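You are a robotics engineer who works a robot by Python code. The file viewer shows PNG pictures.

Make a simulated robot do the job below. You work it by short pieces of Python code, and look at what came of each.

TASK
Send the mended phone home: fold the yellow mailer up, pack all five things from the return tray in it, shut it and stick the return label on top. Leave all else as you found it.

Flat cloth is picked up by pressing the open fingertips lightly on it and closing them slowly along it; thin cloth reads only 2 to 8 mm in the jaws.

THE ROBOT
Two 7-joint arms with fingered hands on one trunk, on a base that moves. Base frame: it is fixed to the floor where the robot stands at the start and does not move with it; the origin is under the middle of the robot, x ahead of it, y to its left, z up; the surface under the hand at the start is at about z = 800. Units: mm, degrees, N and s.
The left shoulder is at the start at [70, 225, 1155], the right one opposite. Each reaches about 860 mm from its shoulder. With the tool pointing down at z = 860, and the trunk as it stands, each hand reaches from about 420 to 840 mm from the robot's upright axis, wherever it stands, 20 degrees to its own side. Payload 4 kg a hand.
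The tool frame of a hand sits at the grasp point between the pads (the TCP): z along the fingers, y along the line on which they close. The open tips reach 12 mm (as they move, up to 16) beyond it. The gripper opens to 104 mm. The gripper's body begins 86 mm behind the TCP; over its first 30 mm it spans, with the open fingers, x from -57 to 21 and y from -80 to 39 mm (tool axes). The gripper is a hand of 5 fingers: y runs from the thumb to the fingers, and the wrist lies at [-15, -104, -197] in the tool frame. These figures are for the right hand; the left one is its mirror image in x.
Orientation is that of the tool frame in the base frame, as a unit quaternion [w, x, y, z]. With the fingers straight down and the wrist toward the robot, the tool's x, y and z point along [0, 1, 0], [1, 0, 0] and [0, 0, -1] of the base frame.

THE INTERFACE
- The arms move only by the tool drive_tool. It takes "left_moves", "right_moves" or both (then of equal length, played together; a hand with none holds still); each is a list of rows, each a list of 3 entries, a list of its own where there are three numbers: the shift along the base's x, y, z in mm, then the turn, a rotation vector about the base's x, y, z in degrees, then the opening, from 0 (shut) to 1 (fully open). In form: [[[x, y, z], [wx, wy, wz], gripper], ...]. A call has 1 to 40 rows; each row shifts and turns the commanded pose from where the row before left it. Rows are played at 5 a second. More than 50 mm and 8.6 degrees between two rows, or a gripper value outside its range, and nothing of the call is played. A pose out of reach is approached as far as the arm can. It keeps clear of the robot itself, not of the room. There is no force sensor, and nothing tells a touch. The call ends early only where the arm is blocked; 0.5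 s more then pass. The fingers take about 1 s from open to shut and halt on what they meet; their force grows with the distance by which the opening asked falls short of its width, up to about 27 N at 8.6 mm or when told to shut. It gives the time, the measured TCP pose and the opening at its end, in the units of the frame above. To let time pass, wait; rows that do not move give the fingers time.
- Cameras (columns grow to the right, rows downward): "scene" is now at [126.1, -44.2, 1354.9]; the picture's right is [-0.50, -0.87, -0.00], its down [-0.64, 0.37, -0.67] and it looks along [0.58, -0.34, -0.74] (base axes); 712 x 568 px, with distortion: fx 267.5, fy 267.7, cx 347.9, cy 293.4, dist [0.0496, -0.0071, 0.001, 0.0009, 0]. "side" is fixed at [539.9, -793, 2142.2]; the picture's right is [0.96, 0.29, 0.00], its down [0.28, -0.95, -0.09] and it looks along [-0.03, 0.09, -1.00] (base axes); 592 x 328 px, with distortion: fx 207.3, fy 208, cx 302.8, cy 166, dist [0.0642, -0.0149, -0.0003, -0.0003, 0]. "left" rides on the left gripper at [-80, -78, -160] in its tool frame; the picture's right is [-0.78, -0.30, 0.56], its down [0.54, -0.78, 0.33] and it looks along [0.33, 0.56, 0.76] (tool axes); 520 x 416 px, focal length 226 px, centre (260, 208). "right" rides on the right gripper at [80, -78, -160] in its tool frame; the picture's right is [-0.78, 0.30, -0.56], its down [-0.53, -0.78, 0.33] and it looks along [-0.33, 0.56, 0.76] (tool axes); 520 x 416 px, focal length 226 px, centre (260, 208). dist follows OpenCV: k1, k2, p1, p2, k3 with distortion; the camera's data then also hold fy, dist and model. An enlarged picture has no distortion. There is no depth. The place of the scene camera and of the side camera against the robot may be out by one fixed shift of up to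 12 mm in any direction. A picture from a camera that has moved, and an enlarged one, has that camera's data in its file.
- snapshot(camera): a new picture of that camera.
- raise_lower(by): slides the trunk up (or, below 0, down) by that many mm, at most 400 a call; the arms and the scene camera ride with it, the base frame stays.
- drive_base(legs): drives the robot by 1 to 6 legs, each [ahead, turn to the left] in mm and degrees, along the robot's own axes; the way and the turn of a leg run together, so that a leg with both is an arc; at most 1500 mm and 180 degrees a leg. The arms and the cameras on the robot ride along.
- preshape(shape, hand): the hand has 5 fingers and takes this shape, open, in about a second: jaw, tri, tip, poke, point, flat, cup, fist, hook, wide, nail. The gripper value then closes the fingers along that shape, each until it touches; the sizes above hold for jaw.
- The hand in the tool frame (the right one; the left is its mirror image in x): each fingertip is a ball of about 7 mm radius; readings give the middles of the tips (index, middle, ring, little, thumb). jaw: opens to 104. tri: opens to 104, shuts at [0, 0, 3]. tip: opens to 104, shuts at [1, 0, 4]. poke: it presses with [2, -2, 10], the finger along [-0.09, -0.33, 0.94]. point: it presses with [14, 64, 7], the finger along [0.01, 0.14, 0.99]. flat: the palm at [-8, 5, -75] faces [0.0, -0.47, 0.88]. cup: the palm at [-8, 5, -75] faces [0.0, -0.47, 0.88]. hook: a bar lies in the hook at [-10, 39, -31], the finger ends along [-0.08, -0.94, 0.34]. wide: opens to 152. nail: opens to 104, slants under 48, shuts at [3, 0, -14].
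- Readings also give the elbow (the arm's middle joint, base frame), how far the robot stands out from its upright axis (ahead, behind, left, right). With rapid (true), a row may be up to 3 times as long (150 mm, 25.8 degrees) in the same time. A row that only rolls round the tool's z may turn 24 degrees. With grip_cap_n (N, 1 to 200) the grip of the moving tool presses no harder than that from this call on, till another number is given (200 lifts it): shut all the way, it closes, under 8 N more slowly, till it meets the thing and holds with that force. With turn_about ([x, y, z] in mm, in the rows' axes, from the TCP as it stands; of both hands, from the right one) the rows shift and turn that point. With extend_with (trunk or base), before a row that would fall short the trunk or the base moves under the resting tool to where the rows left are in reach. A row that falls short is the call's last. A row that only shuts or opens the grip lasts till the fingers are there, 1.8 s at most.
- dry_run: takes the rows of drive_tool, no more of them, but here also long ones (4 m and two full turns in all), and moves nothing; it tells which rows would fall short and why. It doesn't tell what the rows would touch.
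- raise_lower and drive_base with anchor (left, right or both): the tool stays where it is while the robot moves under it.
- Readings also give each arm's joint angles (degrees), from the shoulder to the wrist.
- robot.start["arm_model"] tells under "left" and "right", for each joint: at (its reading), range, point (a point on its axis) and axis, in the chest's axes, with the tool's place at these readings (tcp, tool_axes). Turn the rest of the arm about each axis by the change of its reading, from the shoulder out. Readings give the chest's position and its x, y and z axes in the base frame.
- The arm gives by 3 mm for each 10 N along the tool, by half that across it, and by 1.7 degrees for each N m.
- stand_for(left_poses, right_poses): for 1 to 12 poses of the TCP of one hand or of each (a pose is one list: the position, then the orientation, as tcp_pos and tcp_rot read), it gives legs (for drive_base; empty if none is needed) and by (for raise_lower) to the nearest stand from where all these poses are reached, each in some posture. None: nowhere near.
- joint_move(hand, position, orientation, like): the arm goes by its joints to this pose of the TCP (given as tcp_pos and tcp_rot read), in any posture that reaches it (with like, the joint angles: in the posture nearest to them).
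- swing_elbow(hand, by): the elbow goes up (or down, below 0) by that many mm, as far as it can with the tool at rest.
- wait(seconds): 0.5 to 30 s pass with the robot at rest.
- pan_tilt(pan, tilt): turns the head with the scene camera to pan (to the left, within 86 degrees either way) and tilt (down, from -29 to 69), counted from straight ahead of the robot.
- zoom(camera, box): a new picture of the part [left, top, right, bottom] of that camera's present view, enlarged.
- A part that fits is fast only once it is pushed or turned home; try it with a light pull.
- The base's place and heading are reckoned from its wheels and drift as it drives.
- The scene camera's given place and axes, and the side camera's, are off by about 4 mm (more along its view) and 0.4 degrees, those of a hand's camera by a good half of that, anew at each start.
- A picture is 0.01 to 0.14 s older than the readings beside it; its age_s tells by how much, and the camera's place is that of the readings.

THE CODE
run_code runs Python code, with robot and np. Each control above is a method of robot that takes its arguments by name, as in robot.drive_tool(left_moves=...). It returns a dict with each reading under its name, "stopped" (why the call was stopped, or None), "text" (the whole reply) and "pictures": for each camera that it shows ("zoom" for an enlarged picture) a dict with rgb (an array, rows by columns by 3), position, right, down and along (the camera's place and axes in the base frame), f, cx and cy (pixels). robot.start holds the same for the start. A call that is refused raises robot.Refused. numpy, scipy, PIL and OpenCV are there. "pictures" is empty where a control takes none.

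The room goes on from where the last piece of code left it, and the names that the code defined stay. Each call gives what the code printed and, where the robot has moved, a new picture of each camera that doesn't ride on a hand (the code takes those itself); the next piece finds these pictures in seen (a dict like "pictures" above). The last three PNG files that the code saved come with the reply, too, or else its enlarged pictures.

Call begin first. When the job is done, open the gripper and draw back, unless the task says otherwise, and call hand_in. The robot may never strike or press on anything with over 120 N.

Request:
begin()

```text
The code runs in /workdir/runs/start0.
t: 0.0
left_tcp_pos: [604.6, -4.7, 1095.6]
left_tcp_rot: [0.0, 0.706, 0.709, 0.001]
left_width: 103.5
left_shape: jaw
left_fingertips: [[-5.6, 58.1, 3.1], [11.3, 59.4, 4.4], [29.1, 60.5, 0.3], [43.7, 57.1, -18.9], [0.0, -59.1, 2.2]]
left_joint angles: [73.4, -1.8, -38.5, 84.6, 22.5, -113.8, 42.9]
left_elbow: [388.9, 202.9, 1081.9]
right_tcp_pos: [427.6, -406.0, 1067.0]
right_tcp_rot: [0.0, 0.706, 0.708, 0.0]
right_width: 103.7
right_shape: jaw
right_fingertips: [[6.3, 57.3, 3.0], [-11.3, 59.2, 3.9], [-27.9, 59.2, -0.5], [-43.6, 57.1, -18.5], [-0.6, -58.9, 2.0]]
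right_joint angles: [34.1, 105.0, -20.5, 123.6, 90.1, -62.4, 31.3]
right_elbow: [41.7, -546.1, 1231.8]
trunk travel left (down, up): [-650.0, 290.0]
robot x, y, heading: [6.0, -1.5, 0.2]
stands out: [681.0, 270.0, 308.0, 620.0]
chest position: [0.5, -0.2, 1154.4]
chest axes: [[1.0, 0.0, -0.0002], [0.0, 1.0, 0.0002], [0.0002, -0.0002, 1.0]]
head pan, tilt: [-30.1, 48.0]
at 0 s; pictures: scene, side
```

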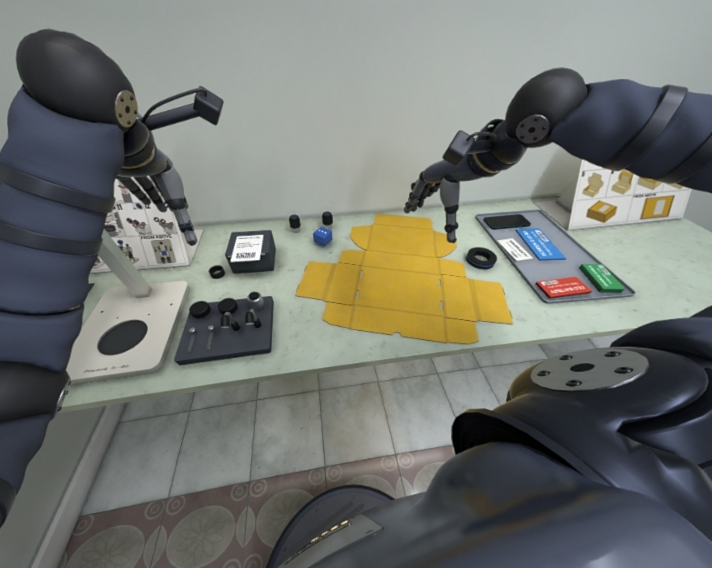

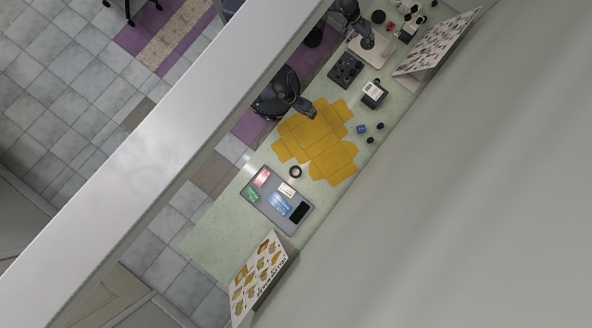

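```python
from PIL import Image
import os, json
def sv(p,name,scale=1):
    im=Image.fromarray(np.asarray(p['rgb']).astype('uint8'))
    if scale!=1: im=im.resize((int(im.width*scale),int(im.height*scale)),Image.LANCZOS)
    im.save(name)
r=robot.zoom(camera='scene',box=[280,190,540,360]); 
print(r['text']); print({k:v for k,v in r['pictures']['zoom'].items() if k!='rgb'}, r['pictures']['zoom']['rgb'].shape)
sv(r['pictures']['zoom'],'a.png')
r=robot.zoom(camera='scene',box=[560,140,712,250]); sv(r['pictures']['zoom'],'b.png')
r=robot.zoom(camera='side',box=[215,215,315,328]); sv(r['pictures']['zoom'],'c.png')
print(robot.start.keys())
print(robot.start['arm_model'])
```

```text
2.79 times; it has an f, cx and cy of its own
{'position': array([ 126.1,  -44.2, 1354.9]), 'right': array([-5.012e-01, -8.653e-01, -1.000e-04]), 'down': array([-0.6432,  0.3726, -0.6689]), 'along': array([ 0.5789, -0.3352, -0.7433]), 'f': 746.3, 'cx': 188.9, 'cy': 336.0, 'age_s': 0.035} (571, 712, 3)
dict_keys(['stopped', 'text', 't', 'left_tcp_pos', 'left_tcp_rot', 'left_width', 'left_shape', 'left_fingertips', 'left_joint angles', 'left_elbow', 'right_tcp_pos', 'right_tcp_rot', 'right_width', 'right_shape', 'right_fingertips', 'right_joint angles', 'right_elbow', 'trunk travel left (down, up)', 'robot x, y, heading', 'stands out', 'chest position', 'chest axes', 'head pan, tilt', 'pictures', 'arm_model'])
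{'left': {'at': [73.41, -1.75, -38.53, 84.63, 22.5, -113.78, 42.89], 'range': [[-66.0, 170.0], [-23.0, 147.0], [-147.0, 147.0], [2.0, 144.0], [-164.0, 164.0], [-115.0, 115.0], [-172.0, 172.0]], 'point': [[69.8, 155.2, 0.0], [69.8, 225.2, 0.0], [164.7, 222.2, -28.2], [390.0, 202.7, -79.0], [437.9, 141.5, -14.1], [499.8, 10.2, 138.8], [532.9, 10.3, 94.9]], 'axis': [[0.0, -1.0, 0.0002], [0.2853, 0.0002, 0.9584], [-0.958, 0.0306, 0.2852], [-0.2006, -0.7821, -0.59], [-0.2937, 0.6226, -0.7253], [-0.5431, -0.7332, -0.4094], [-0.6014, -0.0006, 0.7989]], 'slides': [False, False, False, False, False, False, False], 'tcp': [604.1, -4.7, -58.5], 'tool_axes': [[-0.0009, 1.0, 0.0001], [1.0, 0.0009, -0.0005], [-0.0005, 0.0001, -1.0]]}, 'right': {'at': [34.14, 105.01, -20.51, 123.64, 90.15, -62.38, 31.29], 'range': [[-66.0, 170.0], [-23.0, 147.0], [-147.0, 147.0], [2.0, 144.0], [-164.0, 164.0], [-115.0, 115.0], [-172.0, 172.0]], 'point': [[69.8, -154.8, 0.1], [69.8, -224.8, 0.1], [55.4, -320.4, 21.4], [41.1, -545.3, 75.8], [137.1, -516.8, 90.6], [323.5, -420.0, 108.7], [356.6, -420.0, 64.8]], 'axis': [[0.0, -1.0, 0.0002], [-0.8276, -0.0001, -0.5613], [-0.1454, -0.9658, 0.2146], [-0.2179, 0.2428, 0.9453], [0.8841, 0.4595, 0.0857], [0.4141, -0.855, 0.3123], [0.602, -0.0002, -0.7985]], 'slides': [False, False, False, False, False, False, False], 'tcp': [427.9, -405.0, -88.5], 'tool_axes': [[0.0008, 1.0, 0.0004], [1.0, -0.0008, 0.0002], [0.0002, 0.0004, -1.0]]}}
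at 0 s; pictures: a.png, b.png, c.png
```

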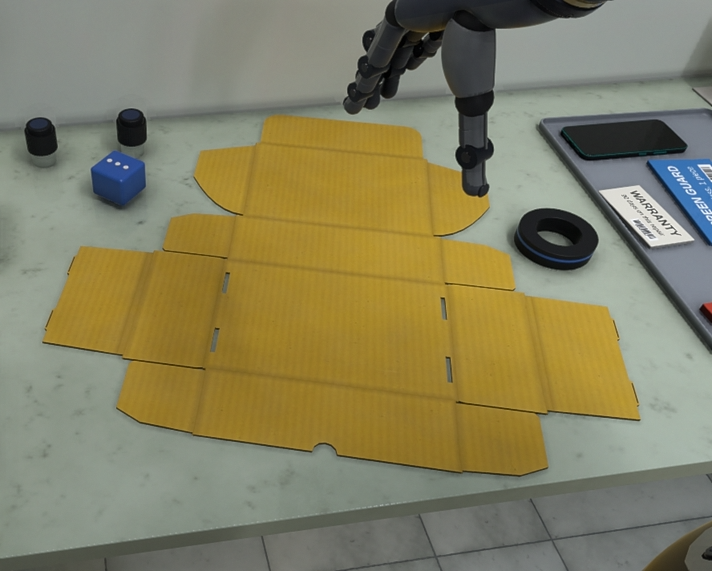

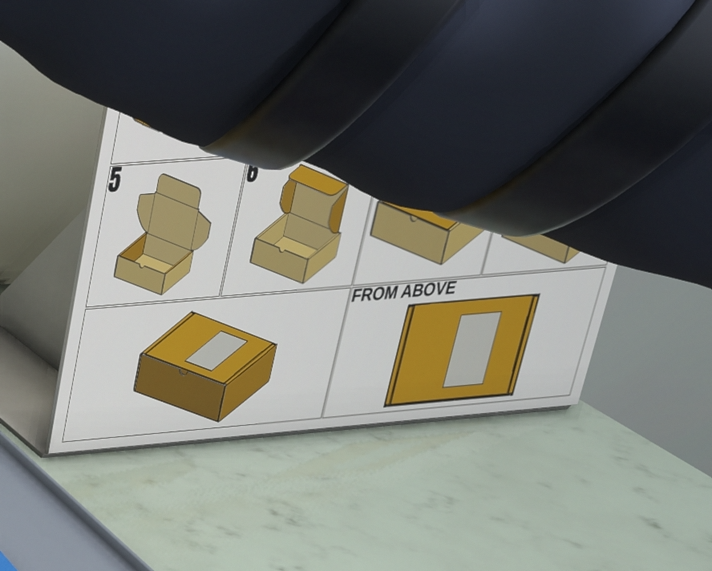

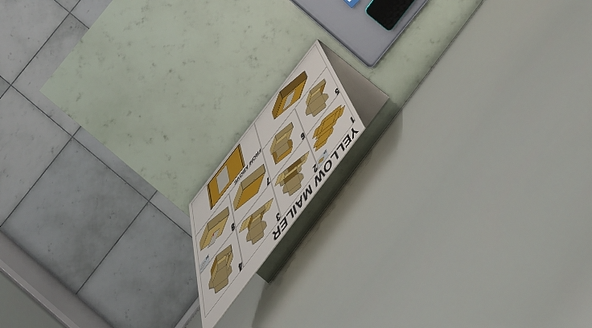

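```python
import cv2
from scipy.spatial.transform import Rotation as Rot
np.set_printoptions(precision=1,suppress=True,linewidth=160)
def ray(p,u,v):
    fx=p['f']; fy=p.get('fy',fx)
    if p.get('dist') is not None:
        K=np.array([[fx,0,p['cx']],[0,fy,p['cy']],[0,0,1.]])
        x,y=cv2.undistortPoints(np.array([[[u,v]]],float),K,np.array(p['dist'],float))[0,0]
    else:
        x=(u-p['cx'])/fx; y=(v-p['cy'])/fy
    d=np.array(p['right'])*x+np.array(p['down'])*y+np.array(p['along'])
    return np.array(p['position'],float),d/np.linalg.norm(d)
def onz(p,u,v,z=800):
    o,d=ray(p,u,v); return o+d*(z-o[2])/d[2]
def proj(p,X):
    X=np.atleast_2d(np.array(X,float))-np.array(p['position'])
    c=np.stack([X@np.array(p['right']),X@np.array(p['down']),X@np.array(p['along'])],1)
    fx=p['f']; fy=p.get('fy',fx)
    if p.get('dist') is not None:
        K=np.array([[fx,0,p['cx']],[0,fy,p['cy']],[0,0,1.]])
        return cv2.projectPoints(c,np.zeros(3),np.zeros(3),K,np.array(p['dist'],float))[0][:,0]
    return np.stack([fx*c[:,0]/c[:,2]+p['cx'],fy*c[:,1]/c[:,2]+p['cy']],1)
def tri(*obs):
    A=np.zeros((3,3));b=np.zeros(3);rs=[]
    for p,u,v in obs:
        o,d=ray(p,u,v);M=np.eye(3)-np.outer(d,d);A+=M;b+=M@o;rs.append((o,M))
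    X=np.linalg.solve(A,b)
    return X,[round(float(np.linalg.norm(M@(X-o))),1) for o,M in rs]
def snap(c): 
    r=robot.snapshot(camera=c); return r['pictures'][c]
def zoom(c,box): return robot.zoom(camera=c,box=list(box))['pictures']['zoom']
S0=robot.start['pictures']['scene']; D0=robot.start['pictures']['side']
print({k:v for k,v in S0.items() if k!='rgb'})
L0=snap('left');R0=snap('right')
sv(L0,'a.png',1.5);sv(R0,'b.png',1.5)
sv(zoom('side',[230,60,410,240]),'c.png',1.5)
for uv in [(72,408),(630,333),(200,226),(560,196)]: print(uv,onz(S0,*uv))
```

```text
{'position': array([ 126.1,  -44.2, 1354.9]), 'right': array([-0.5, -0.9, -0. ]), 'down': array([-0.6,  0.4, -0.7]), 'along': array([ 0.6, -0.3, -0.7]), 'f': 267.5, 'cx': 347.9, 'cy': 293.4, 'fy': 267.7, 'dist': array([ 0., -0.,  0.,  0.,  0.]), 'model': 'radial', 'age_s': 0.035}
(72, 408) [569. 322. 800.]
(630, 333) [ 115.2 -809.4  800. ]
(200, 226) [1098.8   -2.2  800. ]
(560, 196) [  587.2 -1281.3   800. ]
at 0 s; pictures: a.png, b.png, c.png
```

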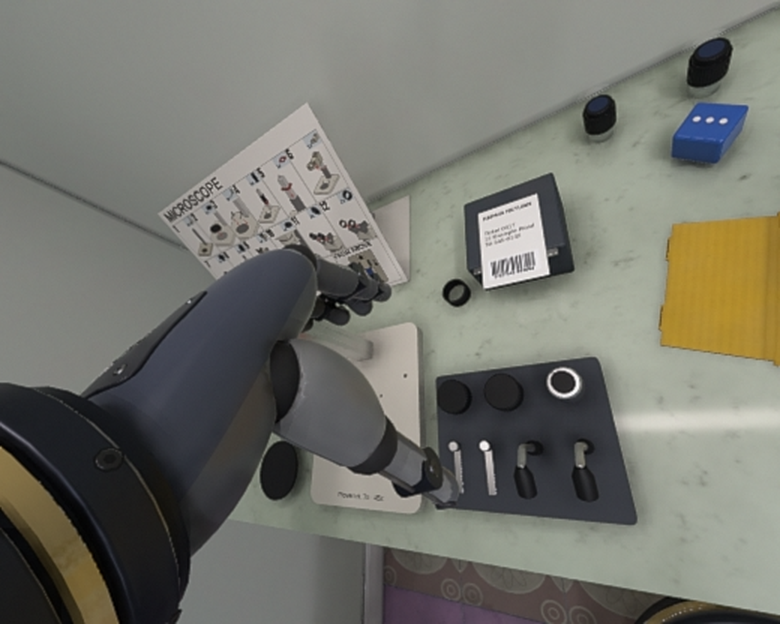

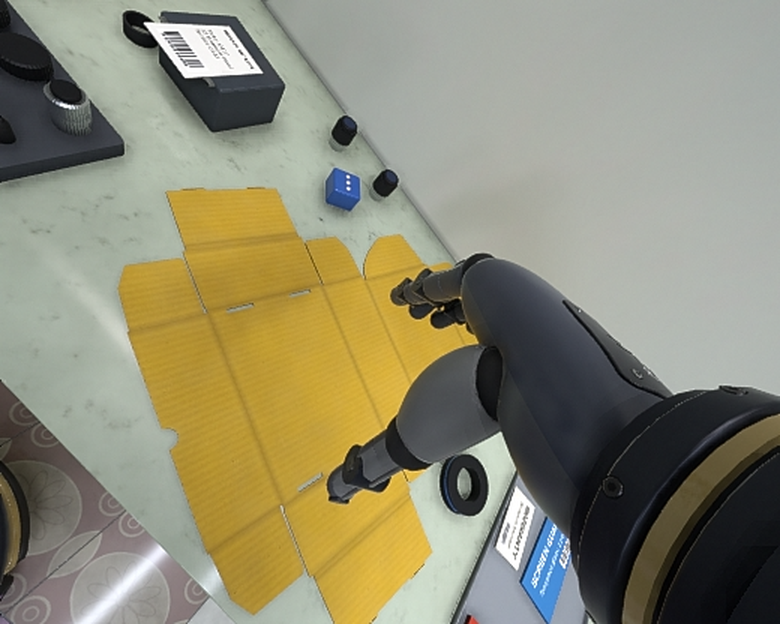

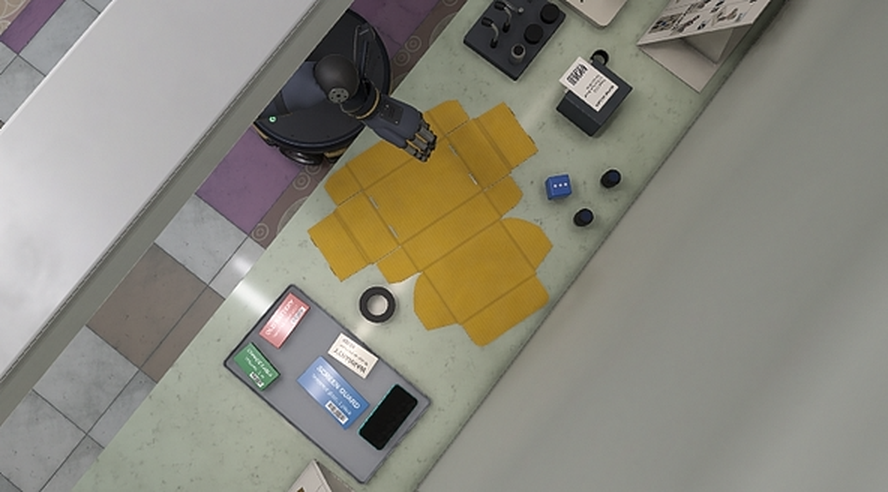

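```python
np.set_printoptions(precision=2,suppress=True,linewidth=160)
Z=zoom('scene',[280,190,540,360])
pts={'base FL':(205,370),'base FR':(455,401),'base BL':(229,258),'base BR':(444,283),'front FL':(193,435),'front FR':(463,471),'lid BL':(258,144),'lid BR':(426,160),'lid FL':(243,215),'lid FR':(436,236),'tuck L':(266,115),'tuck R':(420,128),
'sideL f':(123,356),'sideL b':(156,251),'rollL f':(43,343),'rollL b':(80,247),'sideR f':(548,412),'sideR b':(526,294),'rollR f':(640,419),'rollR b':(608,307)}
for k,v in pts.items(): print(k,onz(Z,*v))
r=robot.swing_elbow(hand='right',by=-200); print(r['text'])
r=robot.pan_tilt(pan=-65,tilt=25)
p=snap('scene'); sv(p,'a.png')
```

```text
base FL [ 512.48 -285.8   800.  ]
base FR [ 364.35 -467.35  800.  ]
base BL [ 636.34 -390.82  800.  ]
base BR [ 487.56 -568.48  800.  ]
front FL [ 453.44 -237.96  800.  ]
front FR [ 304.88 -420.16  800.  ]
lid BL [ 804.13 -540.77  800.  ]
lid BR [ 667.52 -705.6   800.  ]
lid FL [ 691.48 -444.81  800.  ]
lid FR [ 549.8  -614.31  800.  ]
tuck L [ 856.42 -588.62  800.  ]
tuck R [ 726.89 -748.65  800.  ]
sideL f [ 567.79 -225.57  800.  ]
sideL b [ 686.94 -326.59  800.  ]
rollL f [ 622.73 -164.53  800.  ]
rollL b [ 735.55 -256.09  800.  ]
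sideR f [ 312.26 -532.19  800.  ]
sideR b [ 431.75 -631.59  800.  ]
rollR f [ 264.81 -598.45  800.  ]
rollR b [ 375.51 -690.56  800.  ]
t: 3.8
left_tcp_pos: [604.7, -4.9, 1095.6]
left_tcp_rot: [0.0, 0.706, 0.709, 0.001]
left_width: 103.6
left_shape: jaw
left_fingertips: [[-5.6, 58.1, 3.1], [11.3, 59.4, 4.4], [29.1, 60.5, 0.3], [43.7, 57.1, -18.9], [0.0, -59.1, 2.2]]
left_joint angles: [75.0, -2.0, -38.3, 83.7, 23.2, -114.2, 42.8]
left_elbow: [391.3, 203.3, 1071.5]
right_tcp_pos: [427.7, -406.2, 1066.5]
right_tcp_rot: [0.0, 0.706, 0.708, 0.0]
right_width: 103.5
right_shape: jaw
right_fingertips: [[6.3, 57.3, 3.0], [-11.3, 59.2, 3.9], [-27.9, 59.2, -0.5], [-43.6, 57.1, -18.5], [-0.6, -58.9, 2.0]]
right_joint angles: [142.9, 93.8, -116.7, 122.8, 83.2, -81.5, 29.9]
right_elbow: [74.3, -554.8, 1134.8]
right hand out of reach, approached as far as the arm can: row 1
trunk travel left (down, up): [-636.0, 304.0]
robot x, y, heading: [6.1, -1.5, 0.2]
stands out: [680.0, 270.0, 308.0, 622.0]
chest position: [-0.4, -0.2, 1143.3]
chest axes: [[1.0, 0.0, 0.0002], [0.0, 1.0, 0.0001], [-0.0002, -0.0001, 1.0]]
head pan, tilt: [-30.1, 48.0]
at 5 s; pictures: scene, side, a.png
```

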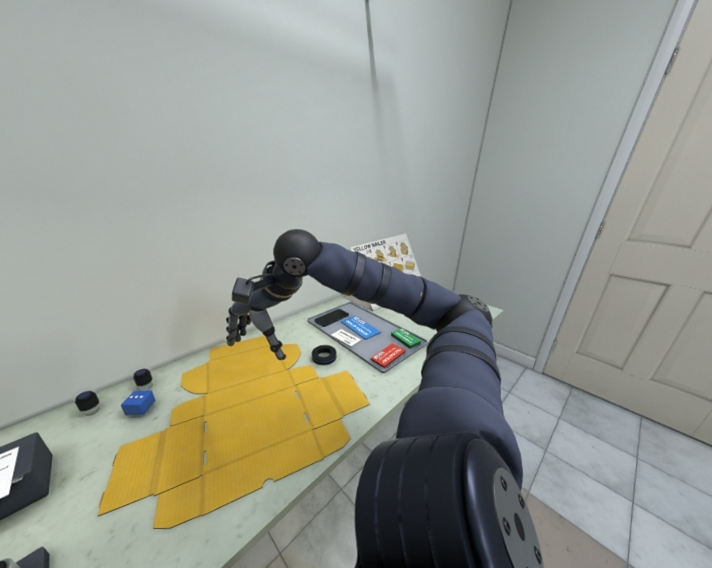

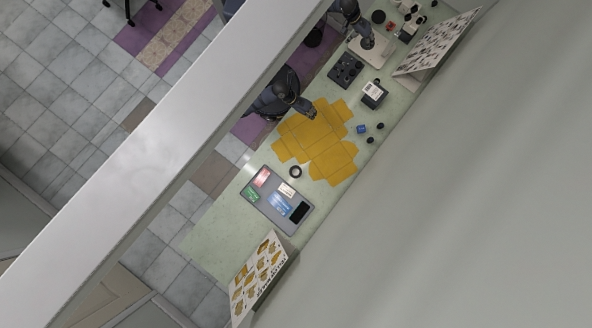

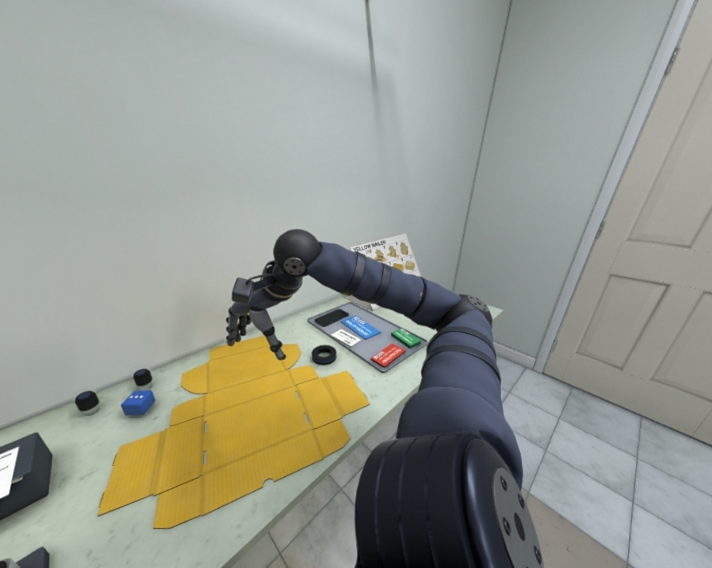

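```python
ST={}
def upd(r):
    for k,v in r.items():
        if k not in('pictures','text'): ST[k]=v
    return r
def q2R(q): return Rot.from_quat([q[1],q[2],q[3],q[0]])
def R2q(R):
    x,y,z,w=R.as_quat(); return [float(w),float(x),float(y),float(z)]
def pose(h): return np.array(ST[h+'_tcp_pos'],float),q2R(ST[h+'_tcp_rot'])
upd(r)
GR={'left':1.0,'right':1.0}
CMD={h:pose(h) for h in('left','right')}
def sync(h=None):
    for k in ([h] if h else ['left','right']): CMD[k]=pose(k)
def mkrows(p0,R0,g0,wps,step=25,astep=6,n=None):
    rows=[]
    for i,(p,R,g) in enumerate(wps):
        p=p0 if p is None else np.array(p,float); R=R0 if R is None else R; g=g0 if g is None else g
        rv=(R*R0.inv()).as_rotvec(degrees=True)
        k=max(1,int(np.ceil(max(np.linalg.norm(p-p0)/step,np.linalg.norm(rv)/astep)-1e-6))) if n is None else n[i]
        for j in range(k):
            rows.append([[float(x) for x in (p-p0)/k],[float(x) for x in rv/k],float(g0+(g-g0)*(j+1)/k)])
        p0,R0,g0=p,R,g
    return rows,(p0,R0,g0)
def report(r,hs):
    for h in hs:
        p,R=pose(h); pc,Rc=CMD[h]
        print(h,'p',p.round(1),'err',(p-pc).round(1),'rerr',(R*Rc.inv()).as_rotvec(degrees=True).round(1),'w',ST[h+'_width'],'j',np.round(ST[h+'_joint angles']).astype(int))
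    ex=[l for l in r['text'].split('\n') if not any(l.startswith(s) for s in('t:','left_','right_','trunk travel','robot x','stands out','chest','head pan'))]
    if r['stopped'] or ex: print('STOP',r['stopped'],ex)
def bad(r): return bool(r['stopped']) or 'out of reach' in r['text'] or 'short' in r['text']
def go(h,wps,step=25,astep=6,quiet=False,**kw):
    rows,(p,R,g)=mkrows(*CMD[h],GR[h],wps,step,astep)
    for i in range(0,len(rows),40):
        r=upd(robot.drive_tool(**{h+'_moves':rows[i:i+40]},**kw))
        if bad(r): break
    CMD[h]=(p,R);GR[h]=g
    if not quiet or bad(r): report(r,[h])
    if bad(r): sync(h)
    return r
def mv(h,p=None,R=None,g=None,**kw): return go(h,[(p,R,g)],**kw)
def dry(h,wps,step=50,astep=8):
    rows,_=mkrows(*CMD[h],GR[h],wps,1e4,1e4)
    r=robot.dry_run(**{h+'_moves':rows}); print(r['text']); return r
r=mv('right',CMD['right'][0]+[70,130,-90],step=40)
sv(zoom('scene',[335,225,435,305]),'a.png',1.5)
```

```text
right p [ 497.3 -275.7  977.5] err [-0.4  0.5  0.8] rerr [ 0.   0.  -0.2] w 103.5 j [ 123   68 -123  125   66  -62   64]
STOP None ["right joints allow a turn about the tool's z of: [120.0, -210.0]"]
at 7 s; pictures: scene, side, a.png
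```

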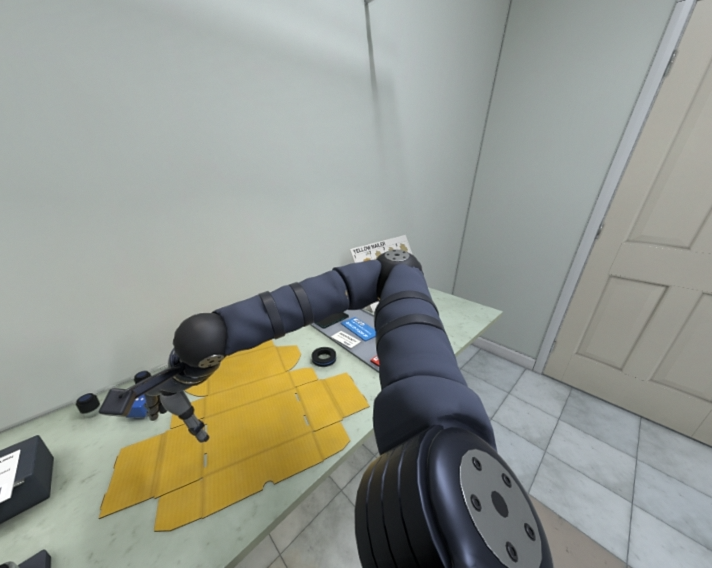

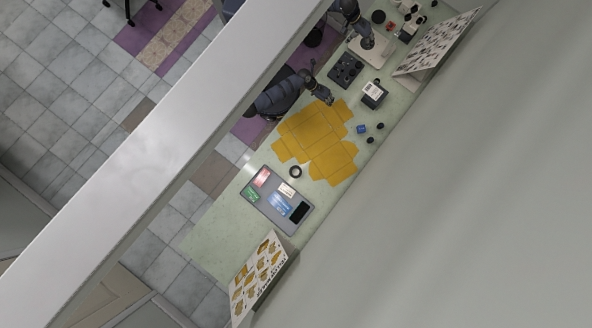

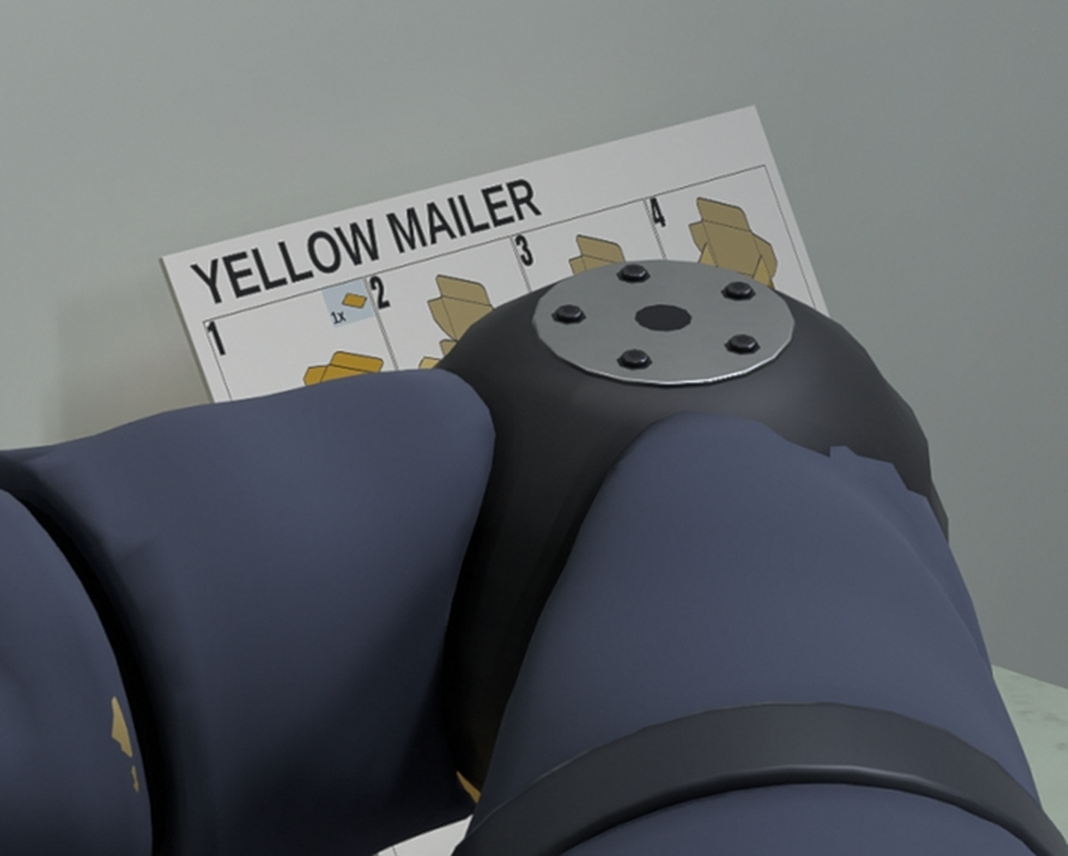

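```python
r=upd(robot.raise_lower(by=200,anchor='both')); print(r['text']); sync()
r=upd(robot.swing_elbow(hand='right',by=-150)); print(r['text']); sync()
p=snap('scene')
c=proj(p,[[400,-1230,900]])[0]; print(c)
sv(zoom('scene',[c[0]-55,c[1]-45,c[0]+55,c[1]+45]),'a.png',1.5)
```

```text
t: 10.3
left_tcp_pos: [604.7, -5.5, 1094.3]
left_tcp_rot: [-0.002, 0.706, 0.708, 0.001]
left_width: 103.6
left_shape: jaw
left_fingertips: [[-5.6, 58.1, 3.1], [11.3, 59.4, 4.4], [29.1, 60.5, 0.3], [43.7, 57.1, -18.9], [0.0, -59.1, 2.2]]
left_joint angles: [51.9, 4.6, -47.9, 89.1, 14.2, -95.8, 47.9]
left_elbow: [339.6, 235.5, 1153.7]
right_tcp_pos: [496.9, -276.5, 975.0]
right_tcp_rot: [0.0, 0.707, 0.707, 0.0]
right_width: 103.5
right_shape: jaw
right_fingertips: [[6.3, 57.3, 3.0], [-11.3, 59.2, 3.9], [-27.9, 59.2, -0.5], [-43.6, 57.1, -18.5], [-0.6, -58.9, 2.0]]
right_joint angles: [93.3, 60.1, -128.9, 115.9, 28.3, -46.7, 89.2]
right_elbow: [248.0, -502.9, 1346.5]
trunk travel left (down, up): [-844.0, 96.0]
robot x, y, heading: [6.0, -1.5, 0.2]
stands out: [681.0, 270.0, 308.0, 582.0]
chest position: [-0.4, 0.3, 1349.6]
chest axes: [[1.0, 0.0, 0.0], [0.0, 1.0, 0.0002], [0.0, -0.0002, 1.0]]
head pan, tilt: [-65.0, 25.1]
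t: 12.5
left_tcp_pos: [604.9, -5.8, 1096.4]
left_tcp_rot: [-0.001, 0.706, 0.708, 0.0]
left_width: 103.6
left_shape: jaw
left_fingertips: [[-5.6, 58.1, 3.1], [11.3, 59.4, 4.4], [29.1, 60.5, 0.3], [43.7, 57.1, -18.9], [0.0, -59.1, 2.2]]
left_joint angles: [52.0, 4.7, -48.1, 89.1, 14.3, -95.7, 48.1]
left_elbow: [339.5, 239.4, 1157.3]
right_tcp_pos: [497.1, -276.0, 975.5]
right_tcp_rot: [0.0, 0.706, 0.708, 0.0]
right_width: 103.5
right_shape: jaw
right_fingertips: [[6.3, 57.3, 3.0], [-11.3, 59.2, 3.9], [-27.9, 59.2, -0.5], [-43.6, 57.1, -18.5], [-0.6, -58.9, 2.0]]
right_joint angles: [30.8, 60.4, -52.3, 115.8, 30.1, -62.5, 55.4]
right_elbow: [170.3, -500.6, 1204.9]
trunk travel left (down, up): [-844.0, 96.0]
robot x, y, heading: [6.0, -1.5, 0.2]
stands out: [681.0, 270.0, 308.0, 582.0]
chest position: [-1.3, -0.3, 1350.8]
chest axes: [[1.0, 0.0, -0.0001], [0.0, 1.0, 0.0002], [0.0001, -0.0002, 1.0]]
head pan, tilt: [-65.0, 25.1]
[388.6  320.01]
at 13 s; pictures: scene, side, a.png
```

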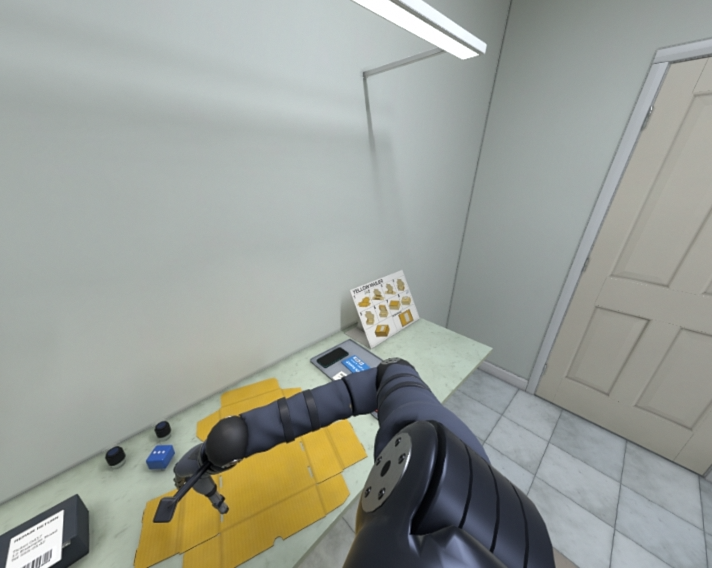

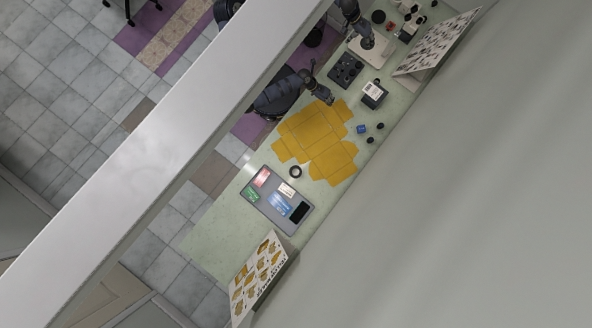

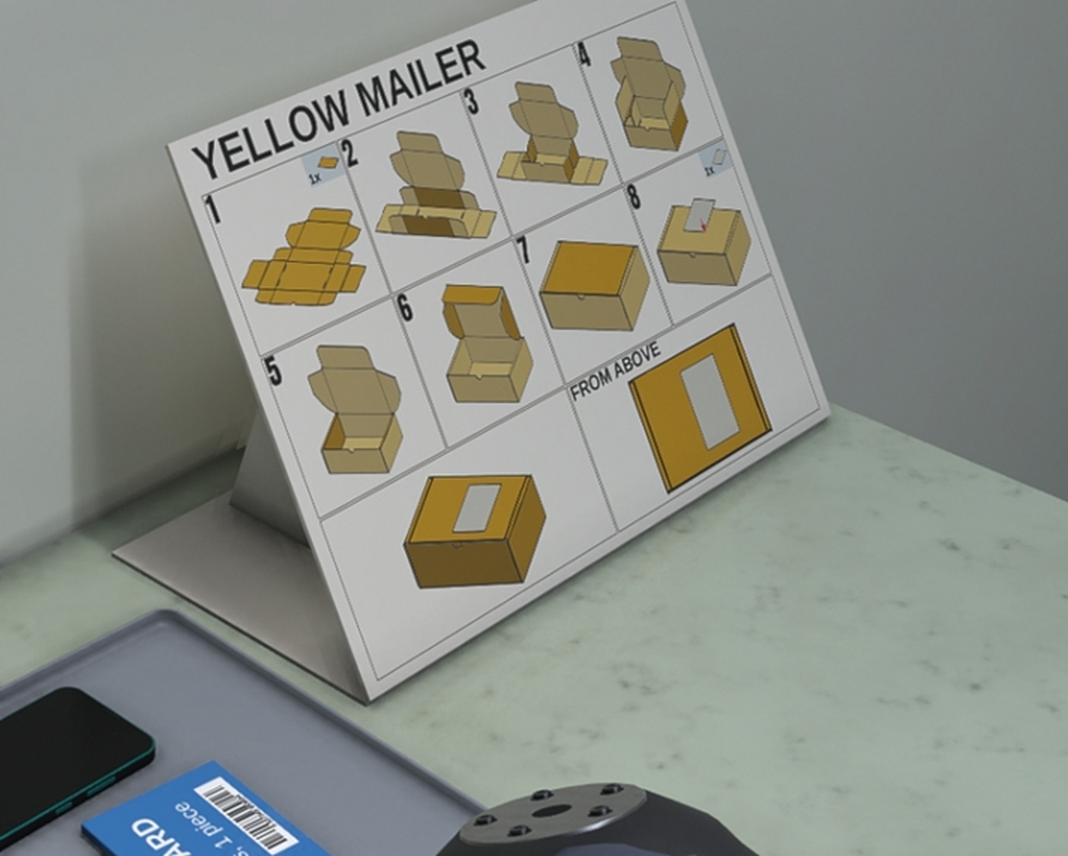

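```python
sv(zoom('scene',[352,277,398,314]),'a.png',1.7)
sv(zoom('scene',[378,272,424,309]),'b.png',1.7)
sv(zoom('scene',[360,300,420,348]),'c.png',1.7)
```

```text
at 13 s; pictures: a.png, b.png, c.png
```

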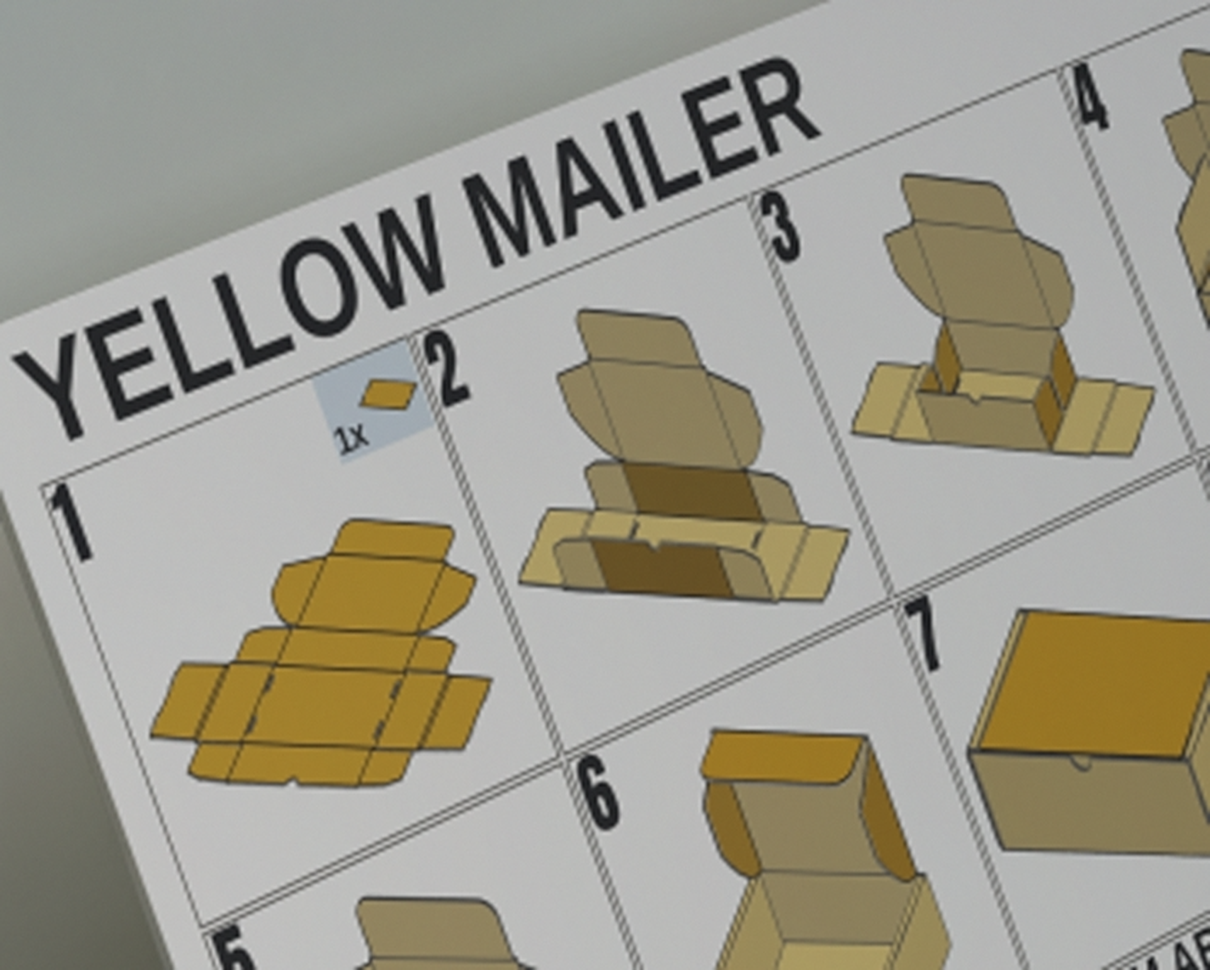

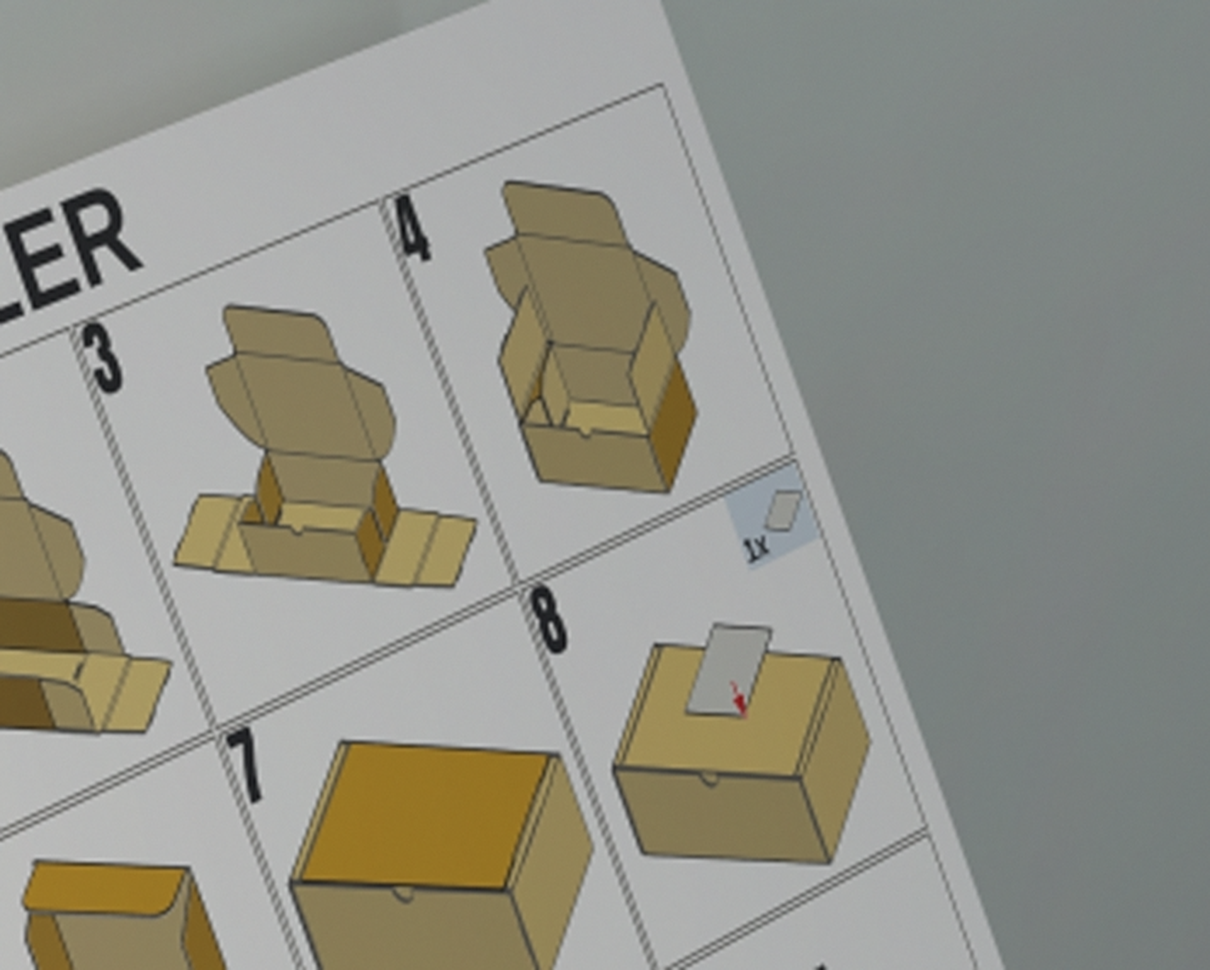

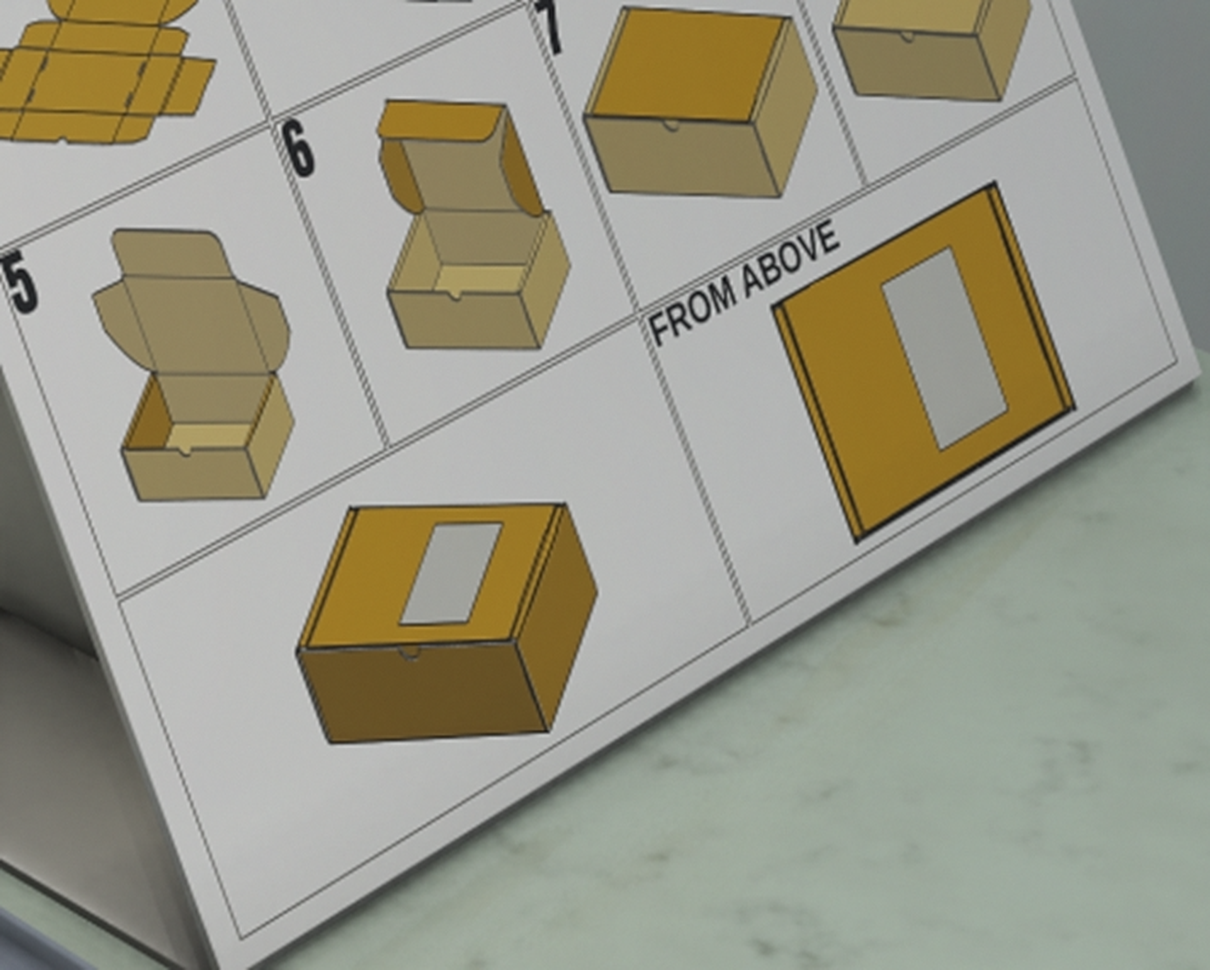

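```python
r=mv('right',CMD['right'][0]+[0,0,60],step=40)
r=upd(robot.drive_base(legs=[[0,-40],[50,0]])); print(r['text']); sync()
r=upd(robot.pan_tilt(pan=0,tilt=52))
```

```text
right p [ 499.4 -275.1 1038.3] err [2.3 0.9 2.8] rerr [-0.1 -0.1 -0.2] w 103.5 j [ 36  63 -49 121  38 -70  54]
STOP None ["right joints allow a turn about the tool's z of: [120.0, -210.0]"]
t: 16.7
left_tcp_pos: [505.7, -421.1, 1092.8]
left_tcp_rot: [-0.003, 0.903, 0.429, 0.0]
left_width: 103.6
left_shape: jaw
left_fingertips: [[-5.6, 58.1, 3.1], [11.3, 59.4, 4.4], [29.1, 60.5, 0.3], [43.7, 57.1, -18.9], [0.0, -59.1, 2.2]]
left_joint angles: [52.0, 4.7, -48.0, 89.1, 14.3, -95.8, 48.0]
left_elbow: [449.4, -62.9, 1157.0]
right_tcp_pos: [251.3, -563.4, 1035.3]
right_tcp_rot: [-0.003, 0.904, 0.428, -0.001]
right_width: 103.5
right_shape: jaw
right_fingertips: [[6.3, 57.3, 3.0], [-11.3, 59.2, 3.9], [-27.9, 59.2, -0.5], [-43.6, 57.1, -18.5], [-0.6, -58.9, 2.0]]
right_joint angles: [36.1, 62.9, -48.9, 120.8, 37.8, -69.5, 53.4]
right_elbow: [-149.3, -541.0, 1224.4]
trunk travel left (down, up): [-845.0, 95.0]
robot x, y, heading: [41.6, -32.7, -39.2]
stands out: [685.0, 270.0, 308.0, 590.0]
chest position: [42.1, -35.2, 1349.5]
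chest axes: [[0.7737, -0.6335, -0.0042], [0.6335, 0.7738, 0.0005], [0.0029, -0.003, 1.0]]
head pan, tilt: [-64.9, 25.1]
at 18 s; pictures: scene, side
```

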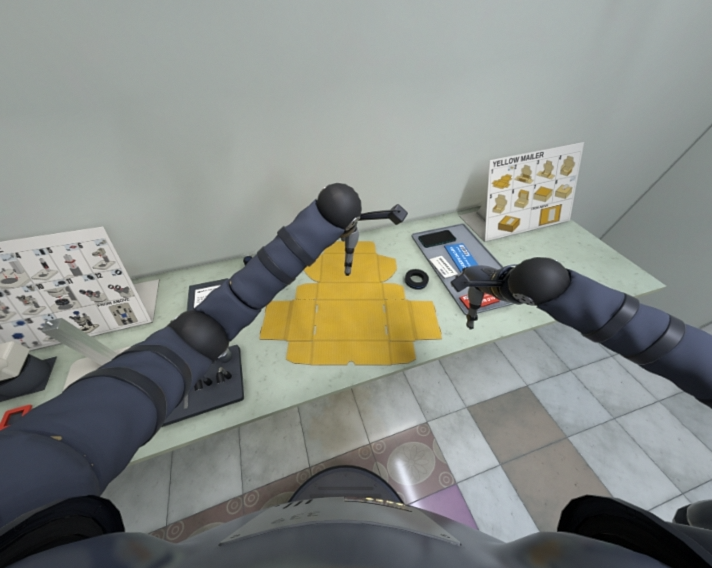

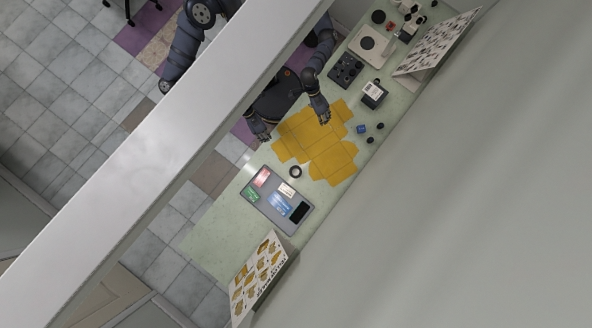

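```python
from PIL import ImageDraw
TH=-40.0; O=np.array([500.,-428.,0.])
RM=Rot.from_euler('z',TH,degrees=True)
def W(p): return O+RM.apply(np.array(p,float))
def M(p): return RM.inv().apply(np.array(p,float)-O)
RD=Rot.from_matrix(np.array([[0,1,0],[1,0,0],[0,0,-1.]]).T)   # fingers down, wrist toward robot (in M frame)
def Rz(a): return Rot.from_euler('z',a,degrees=True)
def Ry(a): return Rot.from_euler('y',a,degrees=True)
def Rx(a): return Rot.from_euler('x',a,degrees=True)
def mpose(h):
    p,R=pose(h); return M(p),RM.inv()*R
def mcmd(h):
    p,R=CMD[h]; return M(p),RM.inv()*R
def report(r,hs):
    for h in hs:
        p,R=pose(h); pc,Rc=CMD[h]
        print(h,'pM',M(p).round(1),'err',RM.inv().apply(p-pc).round(1),'rerr',RM.inv().apply((R*Rc.inv()).as_rotvec(degrees=True)).round(1),'w',ST[h+'_width'],'j',np.round(ST[h+'_joint angles']).astype(int))
    ex=[l for l in r['text'].split('\n') if not any(l.startswith(s) for s in('t:','left_','right_','trunk travel','robot x','stands out','chest','head pan','left joints allow','right joints allow'))]
    if r['stopped'] or ex: print('STOP',r['stopped'],ex)
def tw(wps): return [(None if p is None else W(p),None if R is None else RM*R,g) for p,R,g in wps]
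def mgo(h,wps,**kw): return go(h,tw(wps),**kw)
def mm(h,p=None,R=None,g=None,**kw): return mgo(h,[(p,R,g)],**kw)
def rel(h,d,g=None,**kw): return mm(h,mcmd(h)[0]+np.array(d,float),None,g,**kw)
def ortho(p,ur=(-200,420),vr=(-330,330),z=800,s=1.6,grid=50,name=None):
    us=np.arange(ur[1],ur[0],-1/s); vs=np.arange(vr[1],vr[0],-1/s)
    U,V=np.meshgrid(us,vs,indexing='ij')
    P=W(np.stack([U.ravel(),V.ravel(),np.full(U.size,z)],1))
    uv=proj(p,P).reshape(len(us),len(vs),2).astype('float32')
    im=cv2.remap(np.asarray(p['rgb']).astype('uint8'),uv[...,0],uv[...,1],cv2.INTER_CUBIC)
    im=Image.fromarray(im); d=ImageDraw.Draw(im,'RGBA')
    if grid:
        for u in range(int(np.ceil(ur[0]/grid)*grid),ur[1]+1,grid):
            y=(ur[1]-u)*s; d.line([(0,y),(im.width,y)],fill=(255,0,0,70)); d.text((2,y-11),str(u),fill=(255,0,0,255))
        for v in range(int(np.ceil(vr[0]/grid)*grid),vr[1]+1,grid):
            x=(vr[1]-v)*s; d.line([(x,0),(x,im.height)],fill=(255,0,0,70)); d.text((x+2,2),str(v),fill=(255,0,0,255))
    if name: im.save(name)
    return im
def zoomat(c,X,half,asp=0.8):
    p=snap(c); uv=proj(p,W(X))[0]; H,Wd=p['rgb'].shape[:2]
    hh=half*H/Wd
    x=min(max(uv[0],half),Wd-half); y=min(max(uv[1],hh),H-hh)
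    return zoom(c,[x-half,y-hh,x+half,y+hh])
print(mpose('left')[0],mpose('right')[0])
mm('left',[-60,330,1060],RD,step=40)
Z=zoomat('scene',[80,0,800],115); sv(Z,'a.png',1.5); ortho(Z,name='b.png')
```

```text
[  -5.78    9.38 1095.6 ] [-106.49 -263.11 1037.9 ]
left pM [ -63.1  330.  1064.1] err [-3.1  0.   4.1] rerr [0.  0.  0.1] w 103.6 j [ 28  52 -25 110  41 -76  31]
at 21 s; pictures: scene, side, a.png, b.png
```

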